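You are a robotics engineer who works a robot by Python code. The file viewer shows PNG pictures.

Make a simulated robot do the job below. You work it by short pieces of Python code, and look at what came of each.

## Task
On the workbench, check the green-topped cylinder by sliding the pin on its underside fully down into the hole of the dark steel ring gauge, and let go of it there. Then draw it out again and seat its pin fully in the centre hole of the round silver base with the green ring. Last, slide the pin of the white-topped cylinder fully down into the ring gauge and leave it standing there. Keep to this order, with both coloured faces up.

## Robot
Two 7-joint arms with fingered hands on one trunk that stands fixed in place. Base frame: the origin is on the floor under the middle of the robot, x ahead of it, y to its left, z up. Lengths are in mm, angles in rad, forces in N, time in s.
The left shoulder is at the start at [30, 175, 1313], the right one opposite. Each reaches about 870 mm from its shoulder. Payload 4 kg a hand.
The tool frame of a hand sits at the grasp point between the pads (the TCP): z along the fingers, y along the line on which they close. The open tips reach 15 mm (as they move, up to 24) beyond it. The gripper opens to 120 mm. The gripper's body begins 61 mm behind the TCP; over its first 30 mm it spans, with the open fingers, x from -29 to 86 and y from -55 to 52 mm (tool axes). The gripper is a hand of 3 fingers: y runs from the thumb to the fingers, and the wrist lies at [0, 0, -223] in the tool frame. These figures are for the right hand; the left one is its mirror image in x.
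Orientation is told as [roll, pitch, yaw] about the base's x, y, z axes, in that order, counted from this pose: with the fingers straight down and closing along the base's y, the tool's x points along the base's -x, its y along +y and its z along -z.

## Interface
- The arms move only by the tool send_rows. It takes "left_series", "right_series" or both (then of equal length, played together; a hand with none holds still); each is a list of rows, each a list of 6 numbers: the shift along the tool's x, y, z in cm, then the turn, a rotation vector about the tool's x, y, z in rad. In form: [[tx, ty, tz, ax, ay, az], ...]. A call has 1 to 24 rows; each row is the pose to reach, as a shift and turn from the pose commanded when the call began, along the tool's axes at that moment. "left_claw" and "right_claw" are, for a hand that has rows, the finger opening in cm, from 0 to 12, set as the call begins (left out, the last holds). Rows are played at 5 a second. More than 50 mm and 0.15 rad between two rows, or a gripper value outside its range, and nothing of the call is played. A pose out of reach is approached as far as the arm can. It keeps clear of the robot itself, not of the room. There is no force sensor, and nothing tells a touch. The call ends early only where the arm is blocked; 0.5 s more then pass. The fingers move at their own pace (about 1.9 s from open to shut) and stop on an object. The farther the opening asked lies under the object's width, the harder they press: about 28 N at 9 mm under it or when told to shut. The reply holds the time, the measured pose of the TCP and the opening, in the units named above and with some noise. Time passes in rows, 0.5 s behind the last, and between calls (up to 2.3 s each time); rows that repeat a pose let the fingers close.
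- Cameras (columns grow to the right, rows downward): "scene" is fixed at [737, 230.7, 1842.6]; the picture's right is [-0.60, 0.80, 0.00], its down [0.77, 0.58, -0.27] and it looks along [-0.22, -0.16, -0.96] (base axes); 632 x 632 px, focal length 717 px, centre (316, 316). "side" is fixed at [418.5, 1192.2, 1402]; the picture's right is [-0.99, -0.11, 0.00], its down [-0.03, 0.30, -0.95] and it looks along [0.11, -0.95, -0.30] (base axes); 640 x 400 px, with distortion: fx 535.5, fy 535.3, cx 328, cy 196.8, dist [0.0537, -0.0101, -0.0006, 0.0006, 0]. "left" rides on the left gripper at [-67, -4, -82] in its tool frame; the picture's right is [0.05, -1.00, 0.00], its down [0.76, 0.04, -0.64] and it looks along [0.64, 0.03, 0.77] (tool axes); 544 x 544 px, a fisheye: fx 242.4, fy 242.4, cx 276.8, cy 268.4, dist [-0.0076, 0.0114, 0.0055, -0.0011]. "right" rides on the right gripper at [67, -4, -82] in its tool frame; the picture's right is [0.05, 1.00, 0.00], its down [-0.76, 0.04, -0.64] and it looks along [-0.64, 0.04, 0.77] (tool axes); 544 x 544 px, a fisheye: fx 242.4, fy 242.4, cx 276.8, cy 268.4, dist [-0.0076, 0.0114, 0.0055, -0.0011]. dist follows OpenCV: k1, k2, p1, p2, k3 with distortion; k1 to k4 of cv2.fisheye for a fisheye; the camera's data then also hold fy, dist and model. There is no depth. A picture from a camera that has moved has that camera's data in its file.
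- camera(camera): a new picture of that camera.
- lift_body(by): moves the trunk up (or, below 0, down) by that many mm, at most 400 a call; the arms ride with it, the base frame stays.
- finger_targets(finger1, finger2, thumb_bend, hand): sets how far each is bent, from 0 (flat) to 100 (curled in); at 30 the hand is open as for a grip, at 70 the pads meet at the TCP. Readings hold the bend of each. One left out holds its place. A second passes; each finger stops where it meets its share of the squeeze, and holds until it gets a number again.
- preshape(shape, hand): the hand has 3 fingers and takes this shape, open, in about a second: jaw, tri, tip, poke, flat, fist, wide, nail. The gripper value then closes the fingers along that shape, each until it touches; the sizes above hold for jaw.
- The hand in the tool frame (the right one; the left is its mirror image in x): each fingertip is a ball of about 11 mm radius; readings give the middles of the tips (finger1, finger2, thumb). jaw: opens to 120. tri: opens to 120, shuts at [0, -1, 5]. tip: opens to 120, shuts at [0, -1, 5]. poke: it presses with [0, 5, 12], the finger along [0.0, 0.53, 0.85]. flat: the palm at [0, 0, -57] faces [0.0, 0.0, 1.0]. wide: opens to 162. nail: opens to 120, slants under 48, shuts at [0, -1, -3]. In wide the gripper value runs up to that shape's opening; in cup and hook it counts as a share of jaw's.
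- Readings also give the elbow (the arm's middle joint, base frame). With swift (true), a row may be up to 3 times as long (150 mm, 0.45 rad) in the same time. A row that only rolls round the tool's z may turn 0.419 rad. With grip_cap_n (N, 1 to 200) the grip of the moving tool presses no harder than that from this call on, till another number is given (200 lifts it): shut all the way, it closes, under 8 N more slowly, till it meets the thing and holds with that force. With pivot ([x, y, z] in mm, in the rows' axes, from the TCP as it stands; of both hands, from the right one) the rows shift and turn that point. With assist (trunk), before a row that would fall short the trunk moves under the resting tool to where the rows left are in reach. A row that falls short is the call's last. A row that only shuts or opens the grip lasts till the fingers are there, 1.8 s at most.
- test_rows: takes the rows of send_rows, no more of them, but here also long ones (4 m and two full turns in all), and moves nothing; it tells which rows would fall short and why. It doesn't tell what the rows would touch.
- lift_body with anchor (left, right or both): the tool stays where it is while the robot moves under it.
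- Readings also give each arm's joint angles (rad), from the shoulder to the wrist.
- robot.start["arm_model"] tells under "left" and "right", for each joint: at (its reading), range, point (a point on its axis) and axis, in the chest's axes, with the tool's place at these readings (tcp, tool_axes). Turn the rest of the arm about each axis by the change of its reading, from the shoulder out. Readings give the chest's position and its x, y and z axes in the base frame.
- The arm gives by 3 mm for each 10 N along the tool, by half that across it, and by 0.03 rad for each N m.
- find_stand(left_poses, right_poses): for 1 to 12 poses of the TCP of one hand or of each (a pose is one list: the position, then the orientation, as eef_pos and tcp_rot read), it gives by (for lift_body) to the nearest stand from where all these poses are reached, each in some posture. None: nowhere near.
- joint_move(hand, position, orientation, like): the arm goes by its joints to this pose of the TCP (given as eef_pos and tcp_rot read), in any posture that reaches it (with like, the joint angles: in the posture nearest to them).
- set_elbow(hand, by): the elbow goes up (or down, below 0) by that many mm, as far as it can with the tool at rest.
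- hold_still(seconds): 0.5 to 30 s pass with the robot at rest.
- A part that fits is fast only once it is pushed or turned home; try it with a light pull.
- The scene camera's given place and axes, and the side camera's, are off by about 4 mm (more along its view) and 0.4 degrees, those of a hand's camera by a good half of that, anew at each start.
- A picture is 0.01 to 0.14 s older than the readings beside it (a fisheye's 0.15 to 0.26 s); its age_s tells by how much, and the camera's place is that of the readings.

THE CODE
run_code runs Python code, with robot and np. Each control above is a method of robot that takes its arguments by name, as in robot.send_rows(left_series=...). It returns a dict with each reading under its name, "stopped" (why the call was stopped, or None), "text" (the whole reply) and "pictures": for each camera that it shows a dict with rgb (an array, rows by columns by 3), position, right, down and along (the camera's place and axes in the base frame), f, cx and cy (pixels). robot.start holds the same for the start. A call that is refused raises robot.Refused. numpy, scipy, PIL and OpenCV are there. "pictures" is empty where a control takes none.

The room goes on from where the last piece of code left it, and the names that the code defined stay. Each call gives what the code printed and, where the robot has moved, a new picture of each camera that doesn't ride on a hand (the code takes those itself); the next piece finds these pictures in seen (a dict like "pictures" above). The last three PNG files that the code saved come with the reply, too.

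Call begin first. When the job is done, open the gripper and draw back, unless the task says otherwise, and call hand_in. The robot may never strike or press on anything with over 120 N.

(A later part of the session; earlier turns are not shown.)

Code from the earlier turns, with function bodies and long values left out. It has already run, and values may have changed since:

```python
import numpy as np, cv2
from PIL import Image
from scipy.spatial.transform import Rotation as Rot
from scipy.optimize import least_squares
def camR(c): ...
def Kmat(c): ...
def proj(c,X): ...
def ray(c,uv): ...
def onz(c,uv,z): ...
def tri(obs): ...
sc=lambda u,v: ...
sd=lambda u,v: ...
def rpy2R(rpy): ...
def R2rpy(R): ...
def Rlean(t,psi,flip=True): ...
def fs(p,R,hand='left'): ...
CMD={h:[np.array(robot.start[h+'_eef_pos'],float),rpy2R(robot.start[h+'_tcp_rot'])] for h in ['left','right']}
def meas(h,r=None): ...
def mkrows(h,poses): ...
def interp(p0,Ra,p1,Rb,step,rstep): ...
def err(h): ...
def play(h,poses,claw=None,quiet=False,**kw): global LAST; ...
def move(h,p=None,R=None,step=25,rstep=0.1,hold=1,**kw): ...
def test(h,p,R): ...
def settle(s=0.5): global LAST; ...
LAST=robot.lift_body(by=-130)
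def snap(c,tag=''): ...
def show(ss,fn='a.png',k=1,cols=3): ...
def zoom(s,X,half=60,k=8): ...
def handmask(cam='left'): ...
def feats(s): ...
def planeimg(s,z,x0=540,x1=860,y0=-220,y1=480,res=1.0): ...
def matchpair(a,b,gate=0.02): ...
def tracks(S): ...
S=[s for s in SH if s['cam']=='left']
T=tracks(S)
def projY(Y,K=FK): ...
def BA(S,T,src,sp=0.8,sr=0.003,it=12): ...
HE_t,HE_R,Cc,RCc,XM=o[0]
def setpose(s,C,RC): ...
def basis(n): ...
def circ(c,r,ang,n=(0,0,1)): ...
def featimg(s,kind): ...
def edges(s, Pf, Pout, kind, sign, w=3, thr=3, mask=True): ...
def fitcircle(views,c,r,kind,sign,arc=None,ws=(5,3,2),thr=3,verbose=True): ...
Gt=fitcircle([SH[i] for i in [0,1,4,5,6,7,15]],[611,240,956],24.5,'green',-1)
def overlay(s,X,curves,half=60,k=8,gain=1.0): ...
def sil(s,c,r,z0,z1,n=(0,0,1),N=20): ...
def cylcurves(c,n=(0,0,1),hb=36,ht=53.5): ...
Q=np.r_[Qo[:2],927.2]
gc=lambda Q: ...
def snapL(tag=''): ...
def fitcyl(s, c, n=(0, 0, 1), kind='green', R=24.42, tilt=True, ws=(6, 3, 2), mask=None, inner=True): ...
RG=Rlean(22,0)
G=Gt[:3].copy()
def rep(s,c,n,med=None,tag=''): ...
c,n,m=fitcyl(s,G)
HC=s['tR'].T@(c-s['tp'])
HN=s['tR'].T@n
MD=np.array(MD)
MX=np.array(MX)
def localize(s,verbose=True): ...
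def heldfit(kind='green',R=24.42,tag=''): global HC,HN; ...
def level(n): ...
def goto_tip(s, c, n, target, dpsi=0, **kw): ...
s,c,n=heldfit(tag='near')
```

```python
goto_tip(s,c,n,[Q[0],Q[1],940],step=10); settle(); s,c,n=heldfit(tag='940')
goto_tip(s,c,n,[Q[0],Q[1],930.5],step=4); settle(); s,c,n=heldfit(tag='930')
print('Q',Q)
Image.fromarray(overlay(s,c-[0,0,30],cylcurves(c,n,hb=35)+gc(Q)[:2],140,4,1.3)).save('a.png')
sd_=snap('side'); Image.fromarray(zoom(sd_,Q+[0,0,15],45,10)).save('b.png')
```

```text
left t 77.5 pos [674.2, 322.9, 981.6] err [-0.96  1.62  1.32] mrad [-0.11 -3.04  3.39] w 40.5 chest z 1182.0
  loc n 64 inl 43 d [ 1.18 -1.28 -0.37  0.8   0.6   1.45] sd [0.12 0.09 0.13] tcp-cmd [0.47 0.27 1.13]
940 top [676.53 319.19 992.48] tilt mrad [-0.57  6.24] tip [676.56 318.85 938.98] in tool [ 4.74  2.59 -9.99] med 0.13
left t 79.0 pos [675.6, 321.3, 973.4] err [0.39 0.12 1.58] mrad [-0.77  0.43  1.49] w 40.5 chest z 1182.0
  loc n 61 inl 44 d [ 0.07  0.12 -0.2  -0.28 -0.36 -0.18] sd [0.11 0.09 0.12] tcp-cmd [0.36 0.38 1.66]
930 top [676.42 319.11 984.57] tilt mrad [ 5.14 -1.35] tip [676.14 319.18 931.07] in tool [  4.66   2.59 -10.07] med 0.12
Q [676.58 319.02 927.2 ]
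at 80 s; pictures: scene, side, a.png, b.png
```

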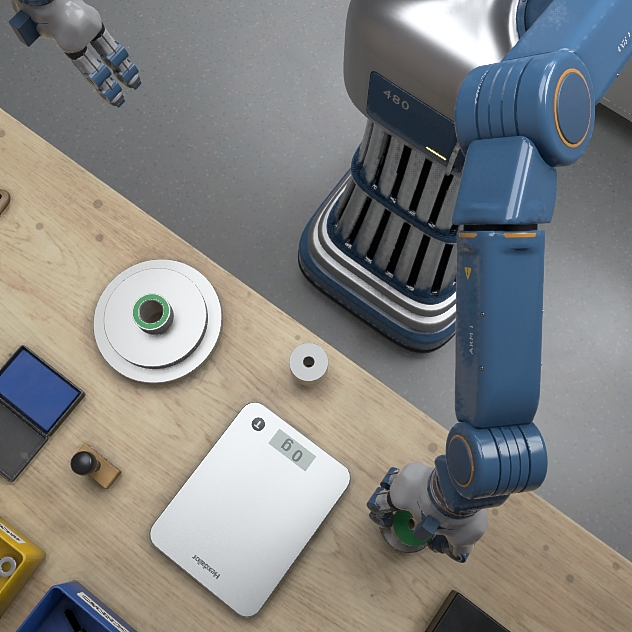

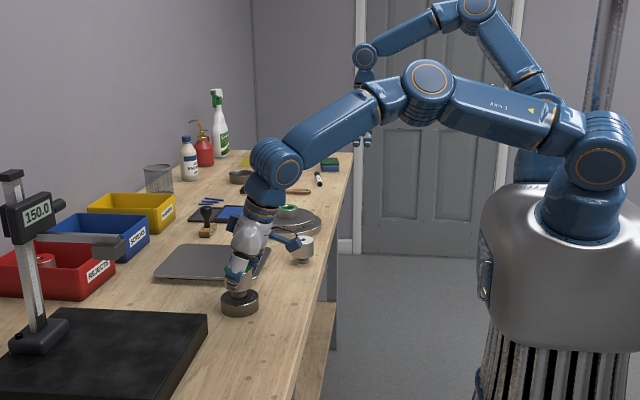

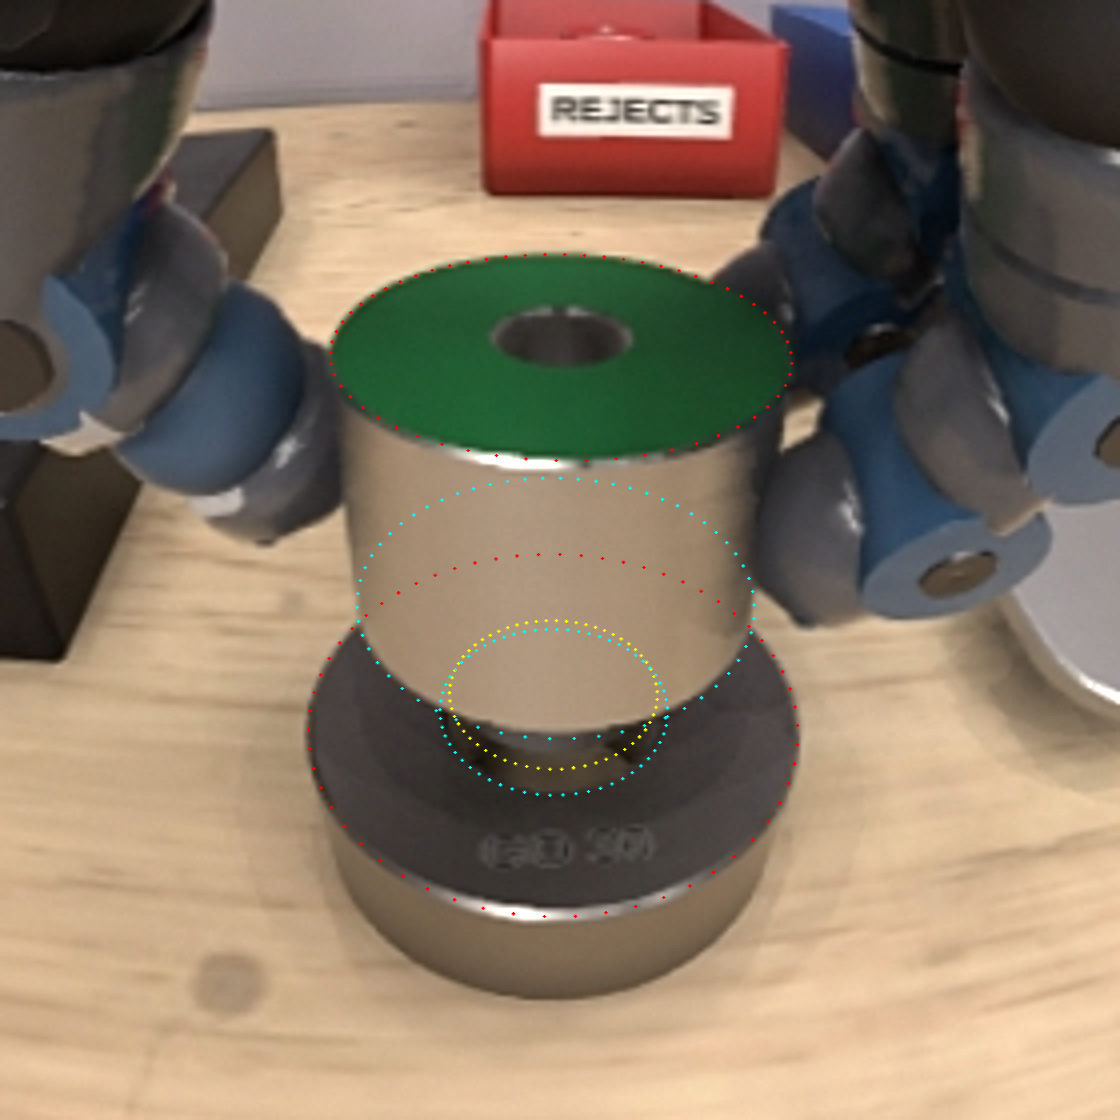

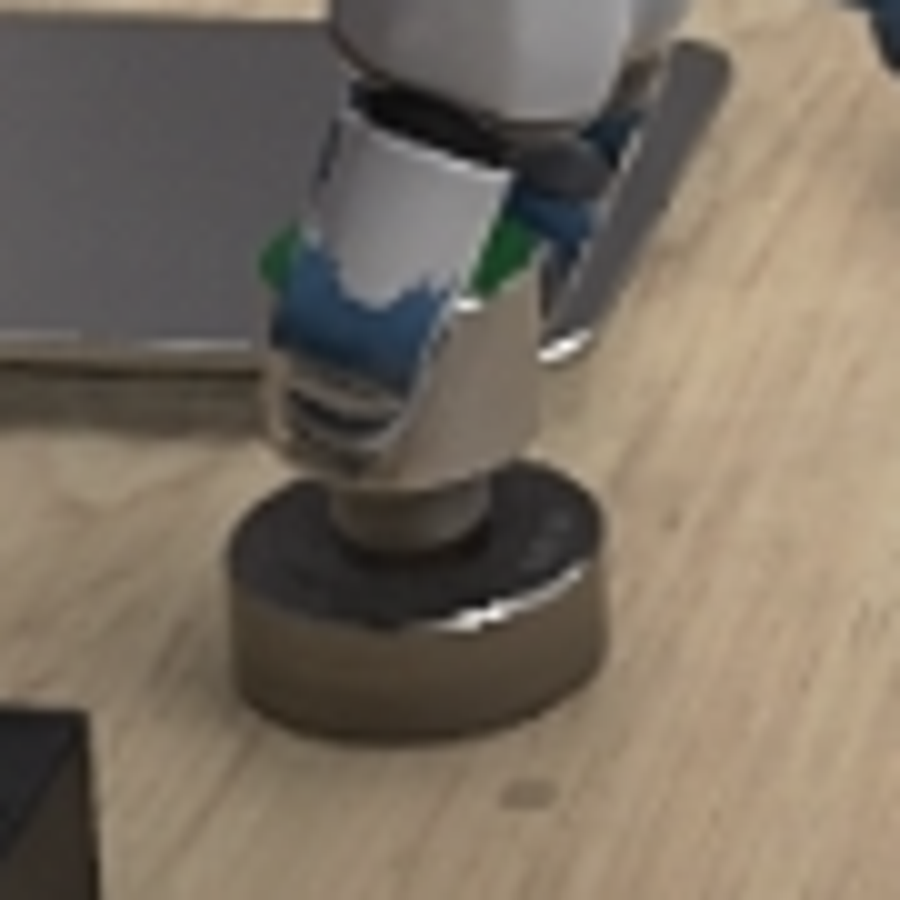

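```python
def insert(s,c,n,H,zs,**fk):
    for z in zs:
        tip=c-53.5*n; mid=c-45*n
        d=np.r_[np.clip(0.6*(H[:2]-mid[:2]),-0.6,0.6),z-tip[2]]
        hc=HC.copy()
        move('left',CMD['left'][0]+d,step=1.5); settle(); s,c,n=heldfit(tag='z%.1f'%z,**fk)
        if (c-53.5*n)[2]-z>1.5 or np.linalg.norm(HC-hc)>1.0: print('lag/shift'); break
    return s,c,n
s,c,n=insert(s,c,n,Q,[925,920,914,910.5])
Image.fromarray(overlay(s,c-[0,0,30],cylcurves(c,n,hb=35)[:2]+gc(Q)[:1],140,4,1.3)).save('a.png')
sd_=snap('side'); Image.fromarray(zoom(sd_,Q+[0,0,15],45,10)).save('b.png')
```

```text
left t 80.9 pos [675.9, 320.9, 966.3] err [ 0.46 -0.19  0.55] mrad [-0.77  0.43  1.49] w 40.5 chest z 1182.0
  loc n 55 inl 45 d [-0.14  0.24 -0.97 -0.08 -0.07  0.19] sd [0.1  0.09 0.11] tcp-cmd [0.22 0.05 1.28]
z925.0 top [676.44 318.71 978.15] tilt mrad [ 5.55 -2.01] tip [676.14 318.81 924.65] in tool [  4.6    2.59 -10.12] med 0.13
left t 82.6 pos [674.9, 322.1, 962.1] err [-0.77  0.87  1.  ] mrad [-0.77  0.43  1.49] w 40.5 chest z 1182.0
  loc n 45 inl 38 d [ 0.13 -0.26  0.02 -0.48 -0.51  0.1 ] sd [0.1  0.09 0.11] tcp-cmd [-0.56  0.57  1.28]
z920.0 top [675.95 319.33 973.47] tilt mrad [ 4.81 -1.62] tip [675.7  319.42 919.97] in tool [  4.65   2.61 -10.07] med 0.13
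left t 84.3 pos [676.2, 321.9, 955.4] err [0.02 0.9  0.27] mrad [-0.77  0.43  1.49] w 40.5 chest z 1182.0
  loc n 53 inl 43 d [ 0.31 -0.66  1.05 -0.81 -0.4   0.21] sd [0.09 0.08 0.1 ] tcp-cmd [0.39 0.28 1.35]
z914.0 top [677.44 318.85 967.57] tilt mrad [13.9  -2.31] tip [676.69 318.98 914.07] in tool [  4.67   2.57 -10.06] med 0.12
left t 85.7 pos [676.2, 320.7, 953.9] err [ 0.16 -0.34  2.34] mrad [-0.77  0.43  1.49] w 40.5 chest z 1182.0
  loc n 50 inl 39 d [ 0.12 -0.02 -0.17 -0.5  -0.59 -0.3 ] sd [0.09 0.08 0.1 ] tcp-cmd [ 0.26 -0.29  2.13]
z910.5 top [677.1  318.35 964.77] tilt mrad [ 8.06 -3.04] tip [676.67 318.52 911.27] in tool [  4.61   2.53 -10.08] med 0.12
at 86 s; pictures: scene, side, a.png, b.png
```

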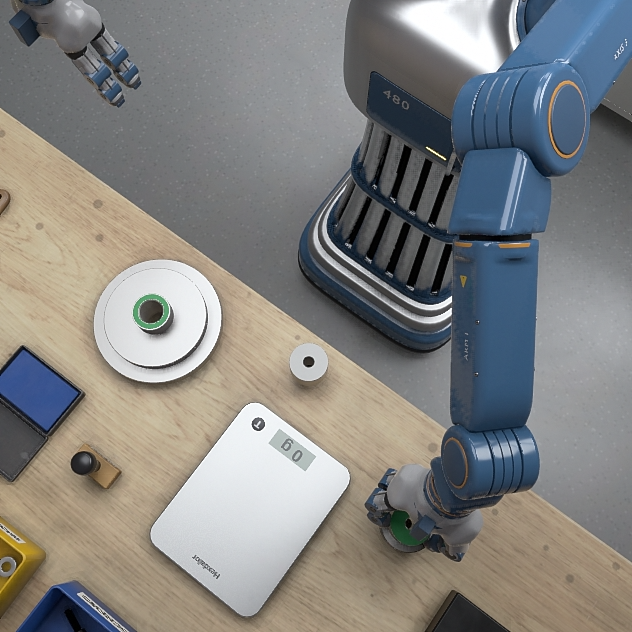

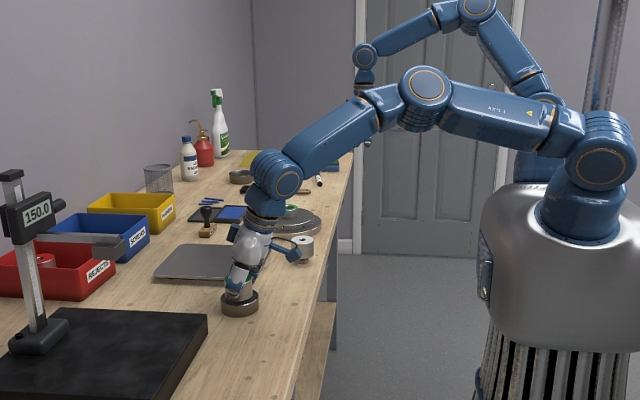

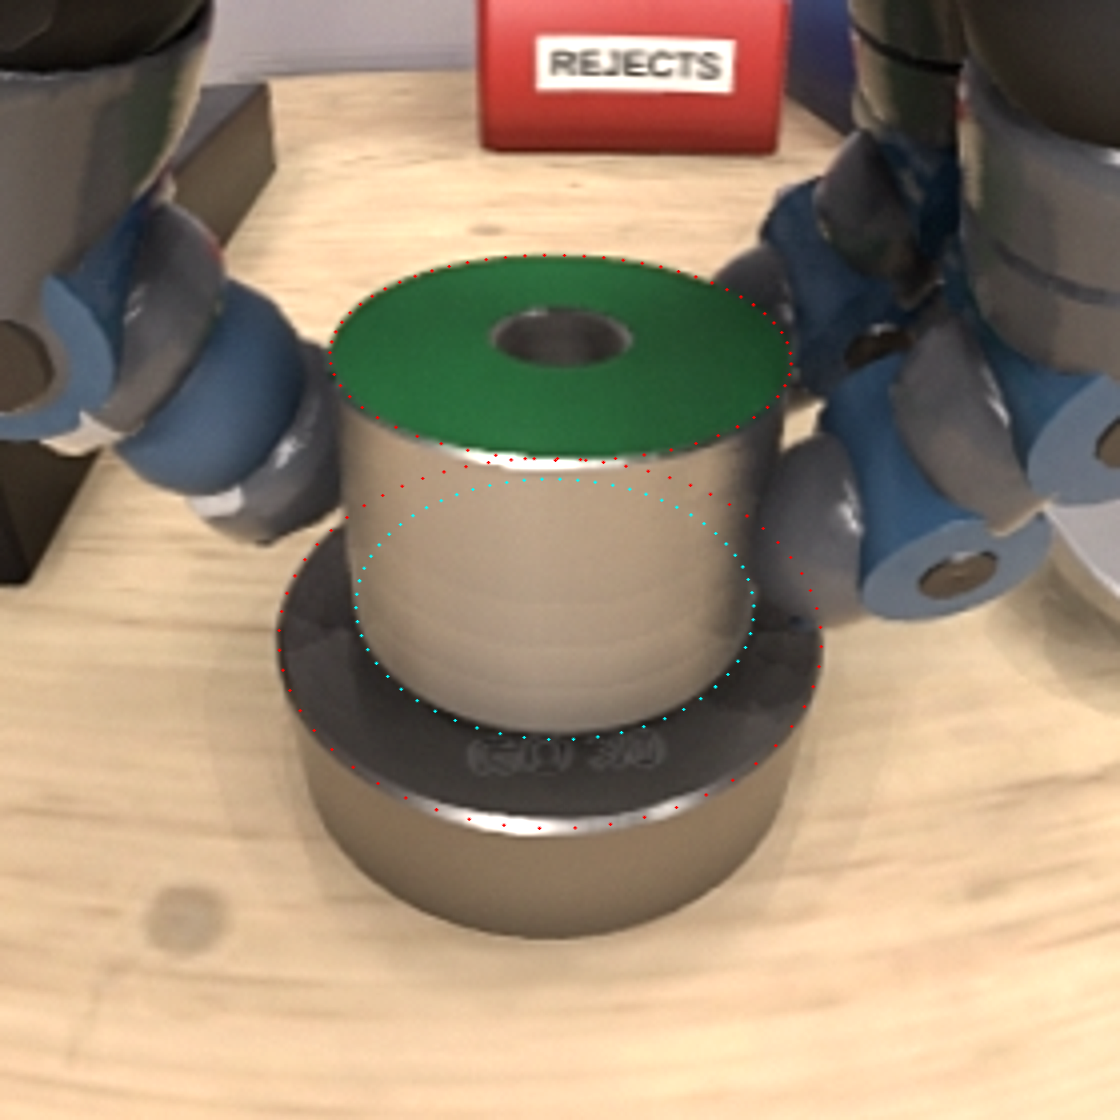

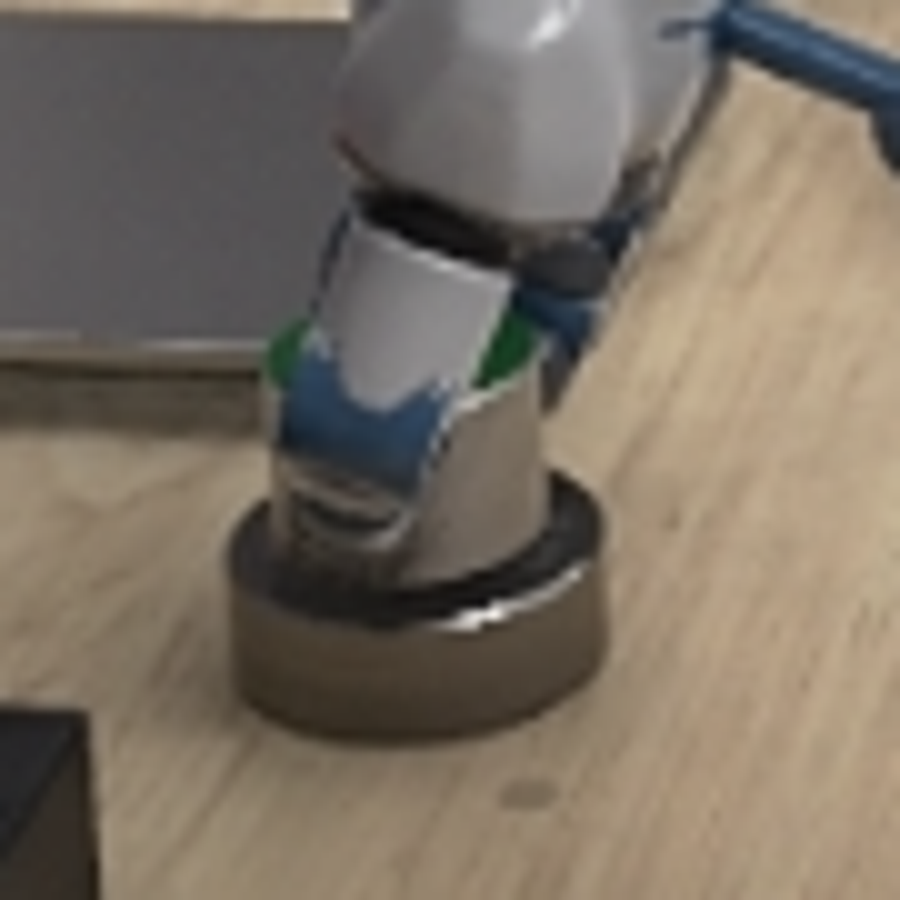

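```python
for dz in [-2,-1.5,-1.5]:
    move('left',CMD['left'][0]+[0,0,dz],step=0.75); settle(); s,c,n=heldfit(tag='dz')
    if s['tp'][2]-s['cp'][2]>3: break
```

```text
left t 87.1 pos [676.3, 321.3, 952.5] err [0.26 0.26 2.94] mrad [-0.77  0.43  1.49] w 40.5 chest z 1182.0
  loc n 37 inl 31 d [-0.13  0.03 -0.41  0.22 -0.28  0.28] sd [0.09 0.09 0.13] tcp-cmd [0.15 0.42 2.55]
dz top [677.07 319.1  963.15] tilt mrad [ 3.38 -0.52] tip [676.89 319.12 909.65] in tool [  4.67   2.51 -10.  ] med 0.13
left t 88.3 pos [676.1, 321.0, 952.1] err [ 0.06 -0.04  4.04] mrad [-1.7   0.42  2.14] w 40.4 chest z 1182.1
  loc n 44 inl 36 d [-0.03  0.1  -0.33  0.05  0.41 -0.19] sd [0.1  0.09 0.13] tcp-cmd [0.03 0.01 3.72]
dz top [677.02 318.92 963.12] tilt mrad [4.05 2.94] tip [676.8  318.77 909.62] in tool [  4.84   2.29 -10.27] med 0.13
at 89 s; pictures: scene, side
```

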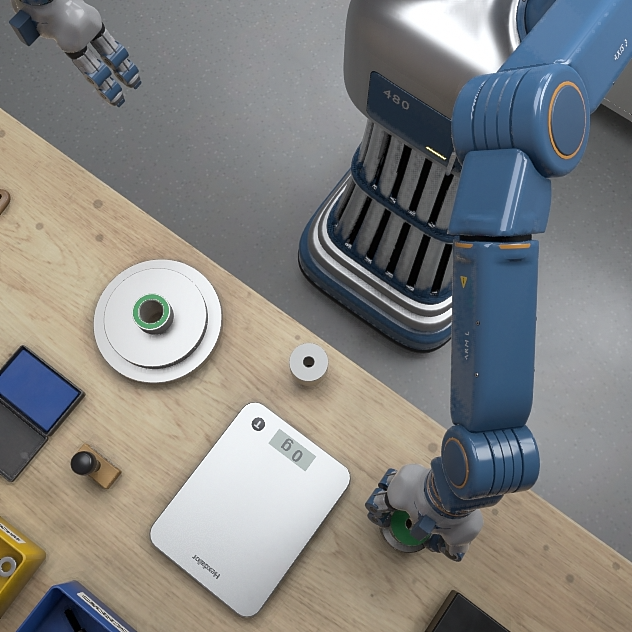

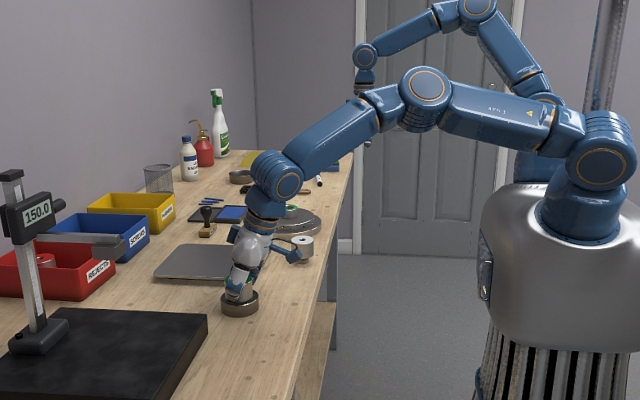

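```python
move('left',CMD['left'][0]+[0,0,1.5],hold=1)
move('left',claw=8.5,hold=6); settle()
s=localize(snapL()); c,n,m=fitcyl(s,c,n); rep(s,c,n,m,'released')
move('left',CMD['left'][0]+[0,0,50],step=10)
move('left',[590,319,1000],RG,step=20)
move('left',[575,319,950],Rlean(35,0),step=15); settle(2.0)
s=localize(snapL()); c,n,m=fitcyl(s,c,n); rep(s,c,n,m,'side look')
Image.fromarray(np.hstack([overlay(s,c-[0,0,30],[],55,7,1.3),overlay(s,c-[0,0,30],cylcurves(c,n,hb=35.8)[:2]+gc(Q)[:1],55,7,1.3)])).save('a.png')
sd_=snap('side'); Image.fromarray(zoom(sd_,Q+[0,0,15],45,10)).save('b.png')
```

```text
left t 89.3 pos [675.9, 320.9, 952.1] err [-0.14 -0.14  2.54] mrad [2.04 1.44 2.54] w 40.7 chest z 1182.0
left t 92.1 pos [676.5, 320.6, 951.0] err [ 0.46 -0.44  1.44] mrad [-1.72  2.42  2.14] w 85.1 chest z 1182.0
  loc n 51 inl 43 d [-0.2   0.27  0.11  0.73  0.21 -0.67] sd [0.08 0.08 0.1 ] tcp-cmd [ 0.3  -0.2   1.72]
released top [677.5  318.63 962.92] tilt mrad [-0.76  0.39] tip [677.54 318.61 909.42] in tool [  5.13   2.37 -10.48] med 0.12
left t 94.0 pos [676.1, 321.9, 1000.8] err [0.06 0.86 1.24] mrad [-1.72  2.42  2.14] w 85.1 chest z 1182.0
left t 95.6 pos [591.9, 318.2, 1001.4] err [ 1.9 -0.8  1.4] mrad [-0.    1.97  1.59] w 85.1 chest z 1182.0
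left t 96.9 pos [575.2, 319.3, 952.1] err [0.2 0.3 2.1] mrad [-0.01  3.87  3.59] w 85.1 chest z 1182.0
  loc n 70 inl 47 d [ 0.67  0.43 -0.1  -0.42  0.71  0.58] sd [0.11 0.1  0.09] tcp-cmd [0.95 0.86 2.16]
side look top [671.44 318.87 963.32] tilt mrad [ 0.99 -0.8 ] tip [671.39 318.91 909.82] in tool [84.82  1.29 45.26] med 0.13
at 99 s; pictures: scene, side, a.png, b.png
```

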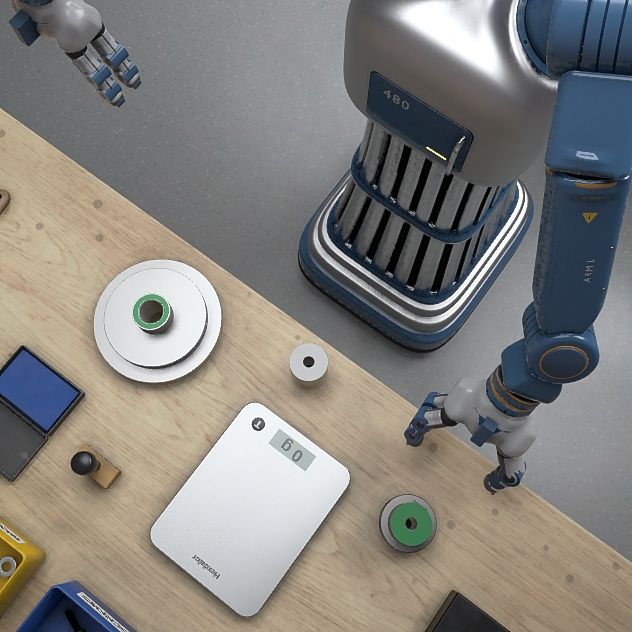

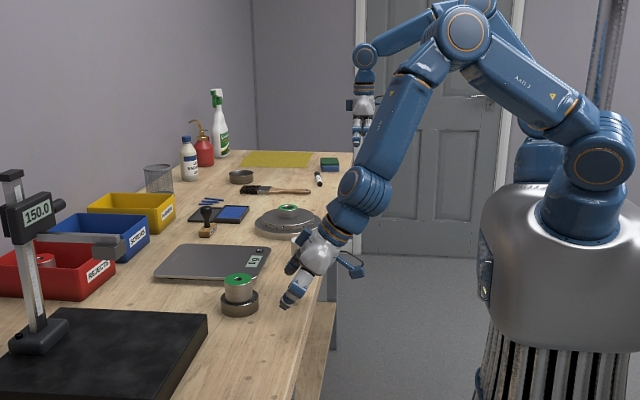

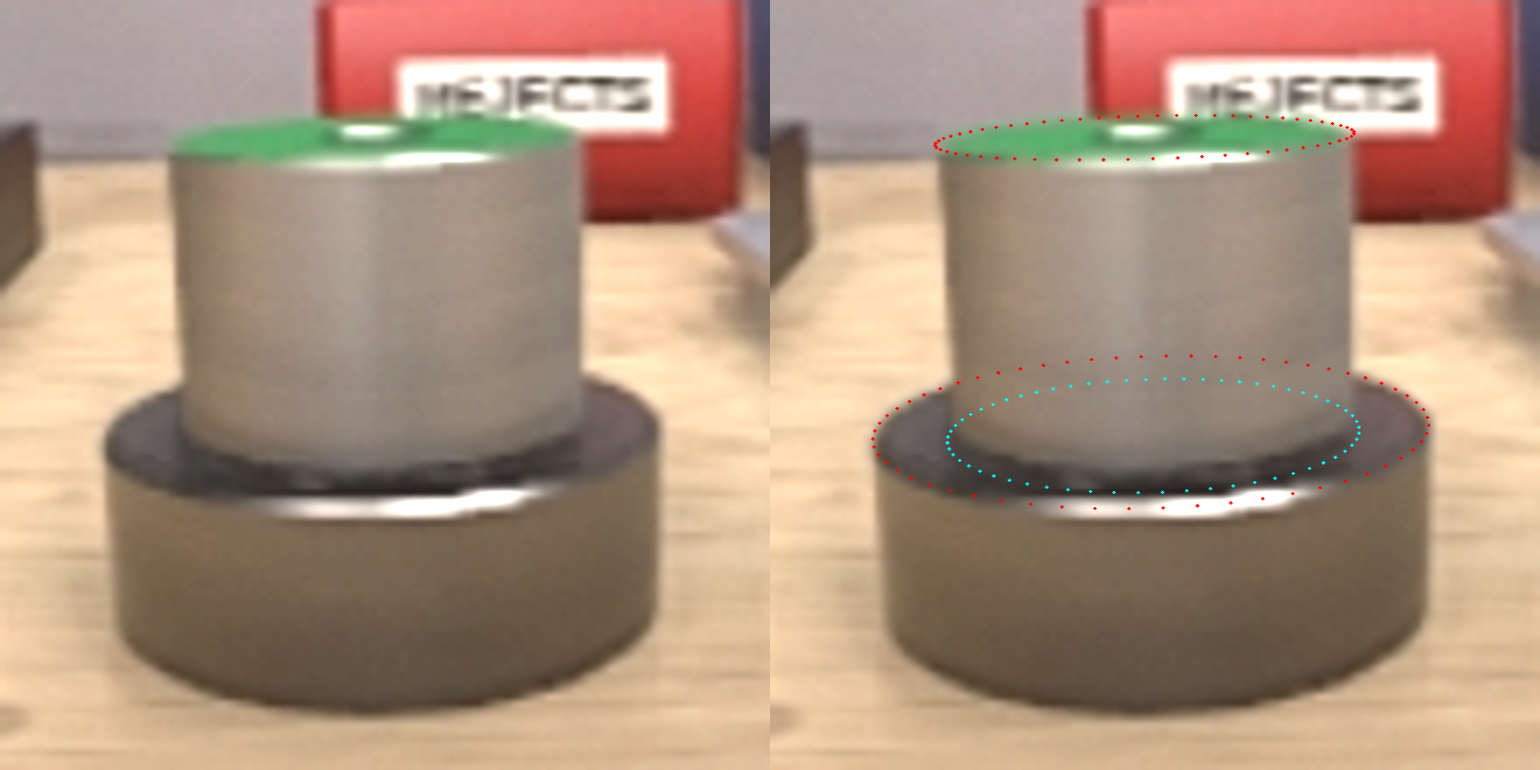

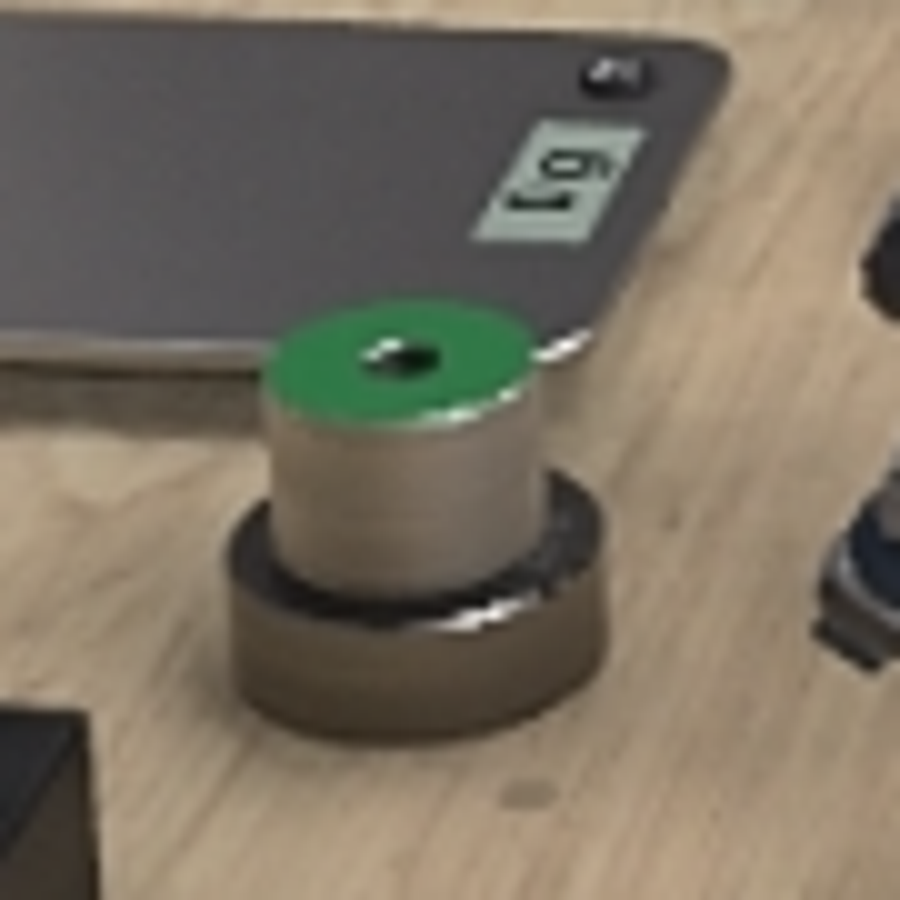

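```python
G2=np.array([677.5,318.6,962.9])
INT=np.array([4.7,2.5,-9.8])
move('left',[590,319,1005],RG,step=15,hold=0)
gp=G2-RG@INT
move('left',gp+[0,0,45],RG,step=20); settle()
s=localize(snapL()); c,n,m=fitcyl(s,G2); rep(s,c,n,m,'above')
move('left',CMD['left'][0]+(c-s['tR']@INT)-s['tp'],step=8); settle()
for i in range(3):
    s=localize(snapL()); c,n,m=fitcyl(s,G2); rep(s,c,n,m,'around')
    d=(c-s['tR']@INT)-s['tp']; print(d)
    if np.abs(d).max()<0.5: break
    move('left',CMD['left'][0]+0.8*d); settle()
Image.fromarray(overlay(s,c-[0,0,30],cylcurves(c,n,hb=35)[:2]+gc(Q)[:1],140,4,1.3)).save('a.png')
```

```text
left t 100.0 pos [589.4, 318.3, 1007.8] err [-0.6 -0.7  2.8] mrad [5.57 3.97 0.64] w 85.1 chest z 1182.0
left t 101.6 pos [677.7, 319.5, 998.3] err [ 0.89 -1.6   1.25] mrad [5.57 1.97 0.65] w 85.1 chest z 1182.0
  loc n 68 inl 53 d [-0.26  0.96 -0.27 -0.88 -0.67  0.63] sd [0.11 0.1  0.14] tcp-cmd [ 0.78 -0.57  0.69]
above top [677.47 318.79 962.85] tilt mrad [-0.11  0.08] tip [677.48 318.79 909.35] in tool [-13.19   1.89  32.3 ] med 0.11
left t 103.7 pos [676.1, 322.3, 953.5] err [0.1  0.39 2.18] mrad [6.49 1.97 2.02] w 85.1 chest z 1182.0
  loc n 48 inl 33 d [ 0.38 -0.02 -0.53  1.02  1.32  0.59] sd [0.1  0.09 0.13] tcp-cmd [ 0.42 -0.08  1.84]
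around top [677.57 318.65 962.89] tilt mrad [-0.39 -1.4 ] tip [677.59 318.72 909.39] in tool [ 4.7   3.13 -8.61] med 0.13
[ 0.45 -0.62 -1.1 ]
left t 105.0 pos [677.0, 320.7, 952.9] err [ 0.64 -0.71  2.47] mrad [ 4.63 -1.03  0.28] w 85.1 chest z 1182.0
  loc n 52 inl 40 d [-0.56  0.19 -0.85  0.09 -0.65  0.86] sd [0.09 0.08 0.13] tcp-cmd [-0.01 -0.26  1.43]
around top [677.56 318.55 962.81] tilt mrad [-1.22 -1.08] tip [677.62 318.61 909.31] in tool [ 5.22  2.55 -9.72] med 0.11
[ 0.51 -0.05  0.12]
left t 105.9 pos [677.5, 320.8, 953.3] err [ 0.73 -0.57  2.77] mrad [ 5.57  0.97 -0.35] w 85.1 chest z 1182.0
  loc n 47 inl 35 d [-0.62  0.22 -0.87 -0.24 -0.45  0.93] sd [0.09 0.1  0.13] tcp-cmd [-0.   -0.2   1.78]
around top [677.64 318.59 962.81] tilt mrad [-1.13 -0.35] tip [677.7  318.6  909.31] in tool [ 4.73  2.53 -9.43] med 0.13
[ 0.17 -0.03 -0.33]
at 106 s; pictures: scene, side, a.png
```

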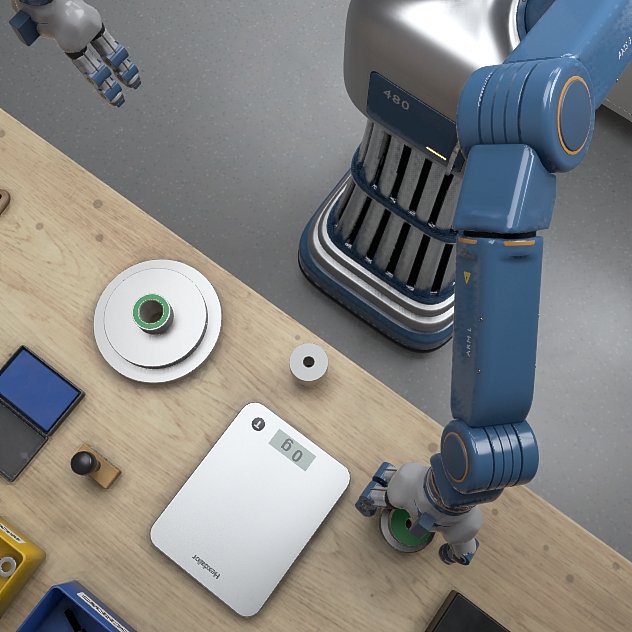

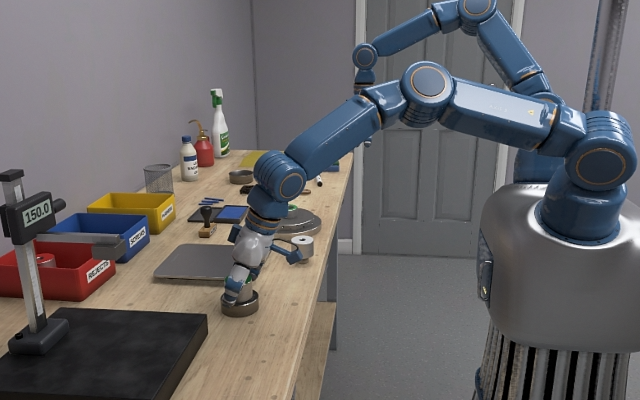

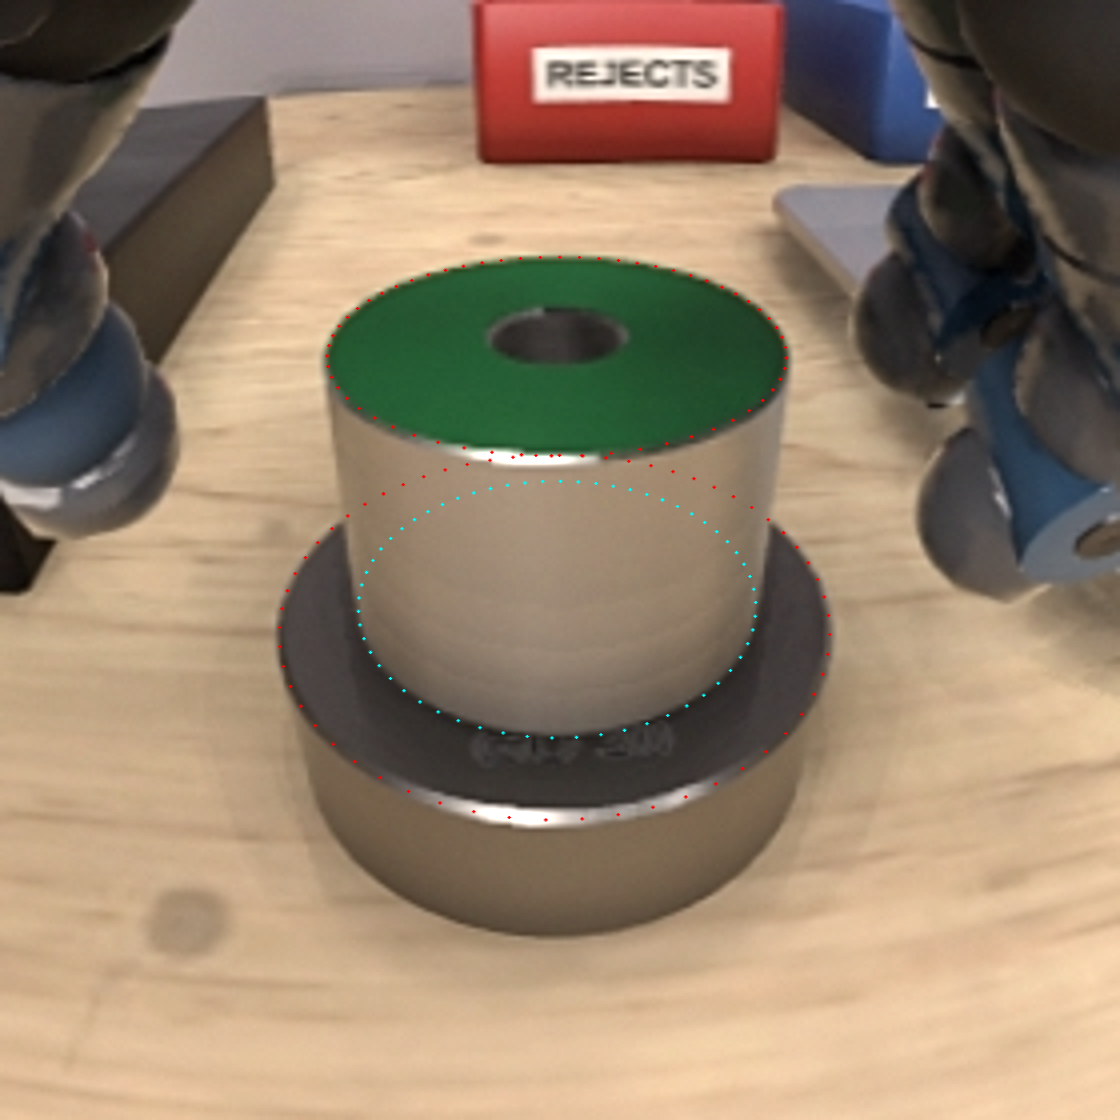

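```python
HC=s['tR'].T@(c-s['tp']); HN=s['tR'].T@n
move('left',claw=5.8,hold=3)
move('left',claw=0,hold=8,grip_cap_n=6); settle(); s,c,n=heldfit(tag='soft')
move('left',claw=0,hold=4,grip_cap_n=22); settle(); s,c,n=heldfit(tag='firm')
move('left',CMD['left'][0]+[-0.3,0.1,4],step=1.5); settle(); s,c,n=heldfit(tag='up4')
Image.fromarray(overlay(s,c-[0,0,30],cylcurves(c,n,hb=35)[:2]+gc(Q)[:1],140,4,1.3)).save('a.png')
```

```text
left t 108.2 pos [677.4, 320.9, 953.2] err [ 0.63 -0.47  2.67] mrad [ 5.57  0.97 -0.35] w 58.2 chest z 1182.0
left t 111.0 pos [677.3, 320.9, 953.3] err [ 0.53 -0.47  2.77] mrad [ 5.57  0.97 -0.35] w 41.6 chest z 1182.0
  loc n 48 inl 38 d [-0.51  0.33 -1.03  0.09 -0.24  0.92] sd [0.09 0.09 0.12] tcp-cmd [ 0.02 -0.11  1.76]
soft top [677.17 318.74 962.95] tilt mrad [1.92 2.85] tip [677.07 318.59 909.45] in tool [ 4.34  2.46 -9.77] med 0.13
left t 112.6 pos [677.5, 321.0, 953.0] err [ 0.73 -0.37  2.47] mrad [ 5.57  0.97 -0.35] w 40.9 chest z 1182.0
  loc n 42 inl 39 d [-0.57  0.4  -1.05 -0.32 -0.24  1.08] sd [0.08 0.08 0.1 ] tcp-cmd [0.14 0.05 1.4 ]
firm top [677.05 318.44 962.96] tilt mrad [-2.4  -1.76] tip [677.18 318.54 909.46] in tool [  4.26   2.93 -10.2 ] med 0.12
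left t 114.0 pos [678.5, 323.2, 955.4] err [2.03 1.73 0.87] mrad [ 5.57  0.97 -0.35] w 40.9 chest z 1182.0
  loc n 48 inl 38 d [-1.5  -0.91  0.66  0.34  0.27  0.82] sd [0.09 0.08 0.12] tcp-cmd [0.55 0.78 1.57]
up4 top [676.95 319.24 967.09] tilt mrad [-0.63 -3.04] tip [676.99 319.41 913.59] in tool [  4.05   2.95 -10.24] med 0.13
at 115 s; pictures: scene, side, a.png
```

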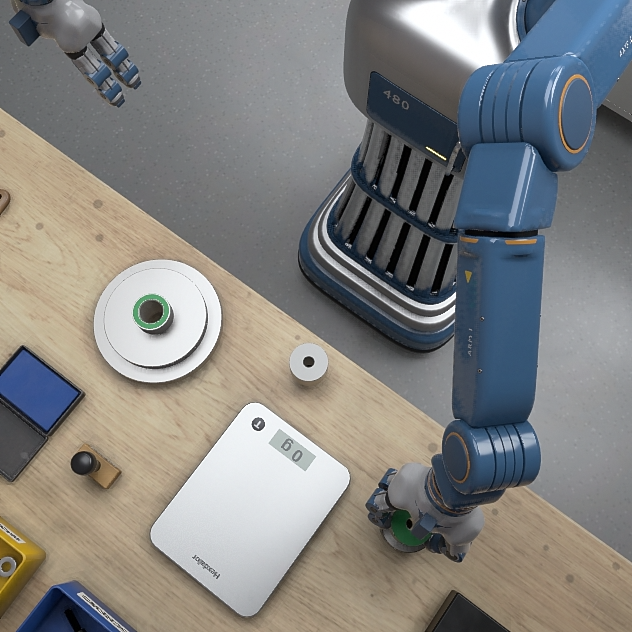

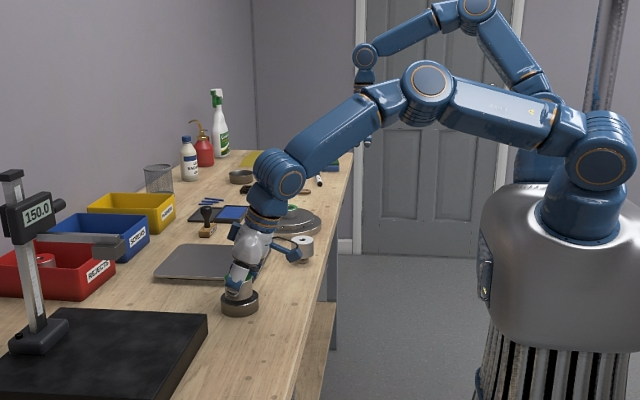

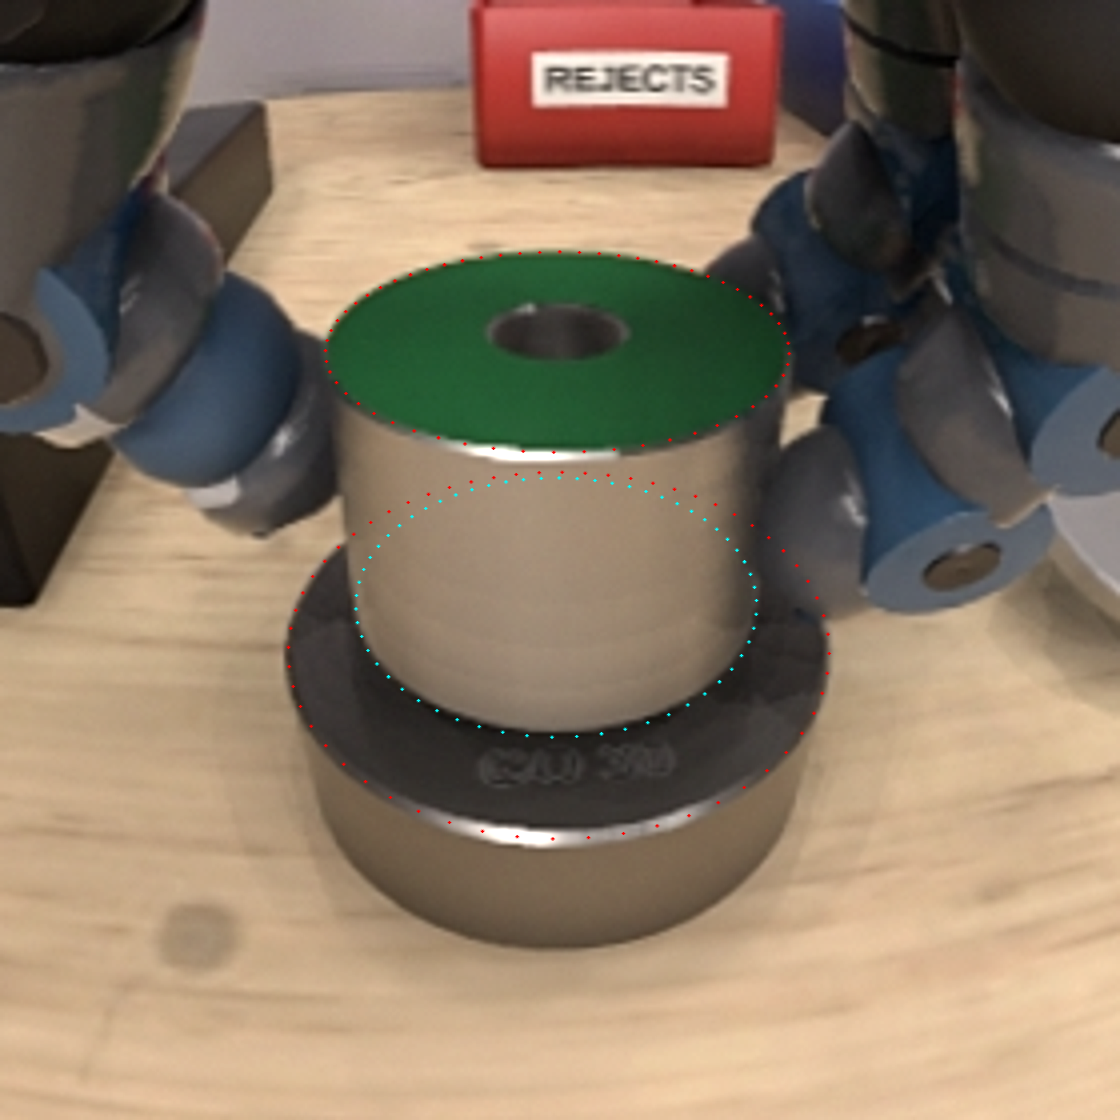

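```python
move('left',CMD['left'][0]+[-0.3,-0.3,19],step=2); settle(); s,c,n=heldfit(tag='out')
Image.fromarray(overlay(s,c-[0,0,30],cylcurves(c,n,hb=35)[:2]+gc(Q)[:2],140,4,1.3)).save('a.png')
move('left',CMD['left'][0]+[0,0,48],step=10); settle(); s,c,n=heldfit(tag='high')
RB=Rot.from_euler('z',-22,degrees=True).as_matrix()@CMD['left'][1]
print(test('left',[660,-99,1020],RB))
```

```text
left t 117.2 pos [676.4, 323.0, 975.0] err [0.23 1.83 1.47] mrad [ 5.57  0.97 -0.35] w 40.0 chest z 1182.0
  loc n 51 inl 42 d [ 0.58 -1.39  0.03  0.1   0.37  1.1 ] sd [0.11 0.09 0.14] tcp-cmd [0.71 0.39 1.32]
out top [671.84 317.52 982.53] tilt mrad [-210.91  -44.86] tip [683.12 319.92 930.29] in tool [-1.8   4.01 -9.04] med 0.14
left t 119.0 pos [676.1, 322.1, 1023.1] err [-0.07  0.93  1.57] mrad [ 5.57  0.97 -0.35] w 39.7 chest z 1182.0
  loc n 66 inl 50 d [ 0.69 -0.24 -0.33  0.01  0.24  1.12] sd [0.15 0.12 0.15] tcp-cmd [0.82 0.96 1.04]
high top [ 671.82  318.19 1030.34] tilt mrad [-212.38  -46.94] tip [683.19 320.7  978.12] in tool [-1.89  3.91 -9.15] med 0.13
every row is in reach
left fingertips at the last pose, as now bent (base frame): [[636.0, -124.0, 1010.0], [666.0, -131.0, 1023.0], [673.0, -72.0, 1018.0]]
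at 119 s; pictures: scene, side, a.png
```

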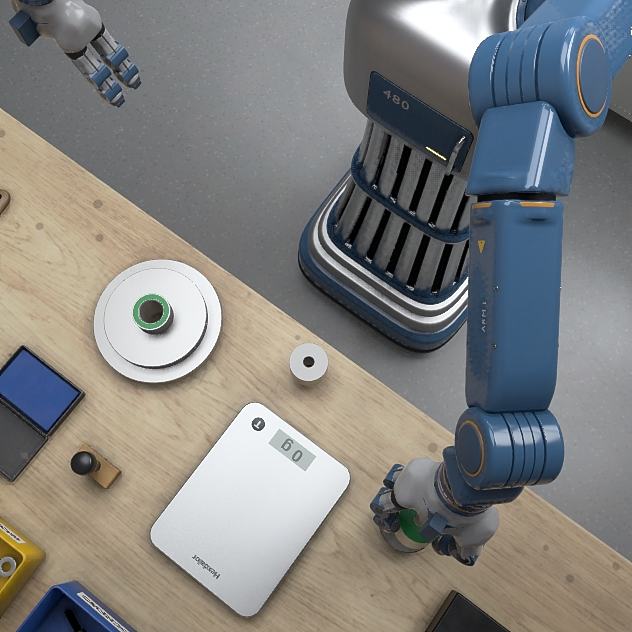

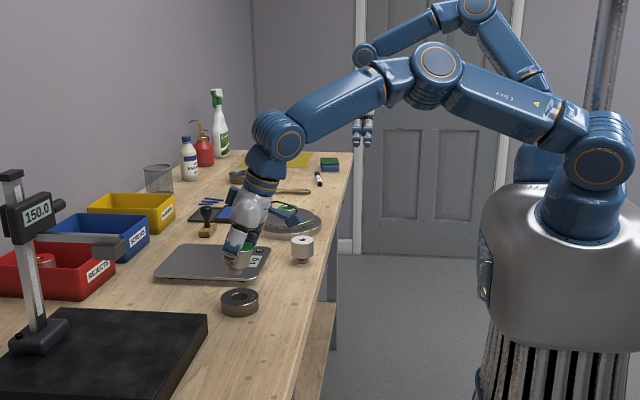

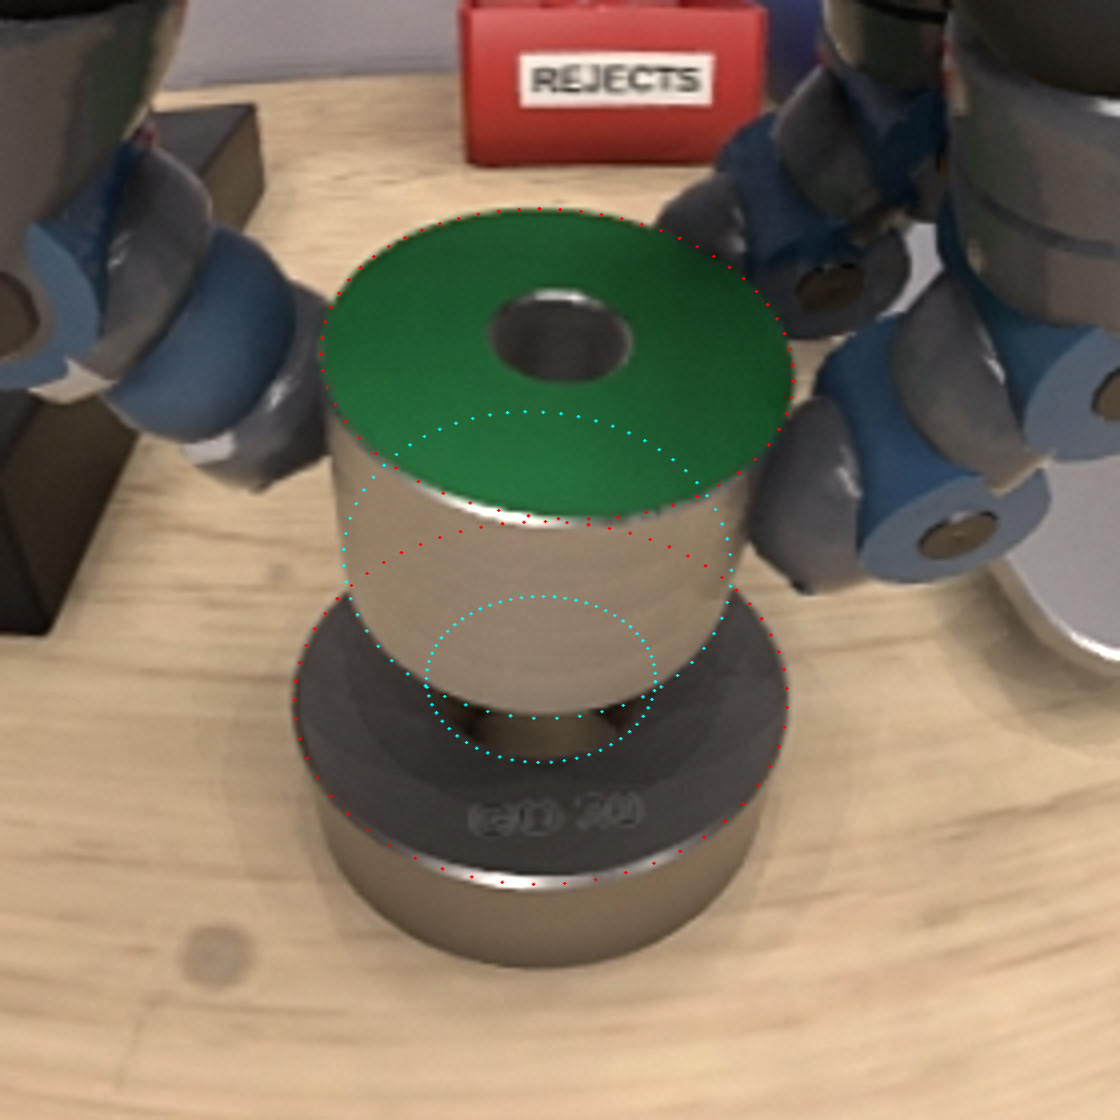

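```python
print('axis in tool',HN,np.degrees(np.arccos(-HN[2])),'tips under top',(np.array(LAST['left_fingertips'])-HC)@HN)
def testpath(h,wps):
    ps=[]; p,R=CMD[h]
    for p1,R1 in wps:
        p1=np.array(p1,float); ps+=interp(p,R,p1,R1,60,0.3); p,R=p1,R1
    return robot.test_rows(**{h+'_series':mkrows(h,ps)})['text']
for t in [10,12,14,16,18]:
    print(t,testpath('left',[([600,50,1023],Rlean(t,-10)),([660,-99,1018],Rlean(t,-24)),([660,-99,985],Rlean(t,-24))]).split('left fingertips')[0])
settle(1.0); s,c,n=heldfit(tag='check')
```

```text
axis in tool [ 0.17  0.04 -0.98] 9.970366946394826 tips under top [-15.68  -8.58 -12.75]
10 left hand would fall short: row 8, 9 (row 8: the arm is stretched; short by 9.0 mm and 0.017 rad; no clear posture reaches the last pose from here; it does with the tool turned by [-0.105, -0.244, 0.0] rad about the base axes; with assist the robot looks for a place from which the rows are in reach)

12 every row is in reach

14 every row is in reach

16 every row is in reach

18 every row is in reach

  loc n 69 inl 58 d [ 0.84 -0.39 -0.25 -0.38  0.22  1.21] sd [0.15 0.12 0.15] tcp-cmd [0.95 0.81 1.1 ]
check top [ 671.93  318.08 1030.43] tilt mrad [-211.88  -44.36] tip [683.27 320.45 978.2 ] in tool [-1.89  3.87 -9.2 ] med 0.13
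at 120 s; pictures: scene, side
```

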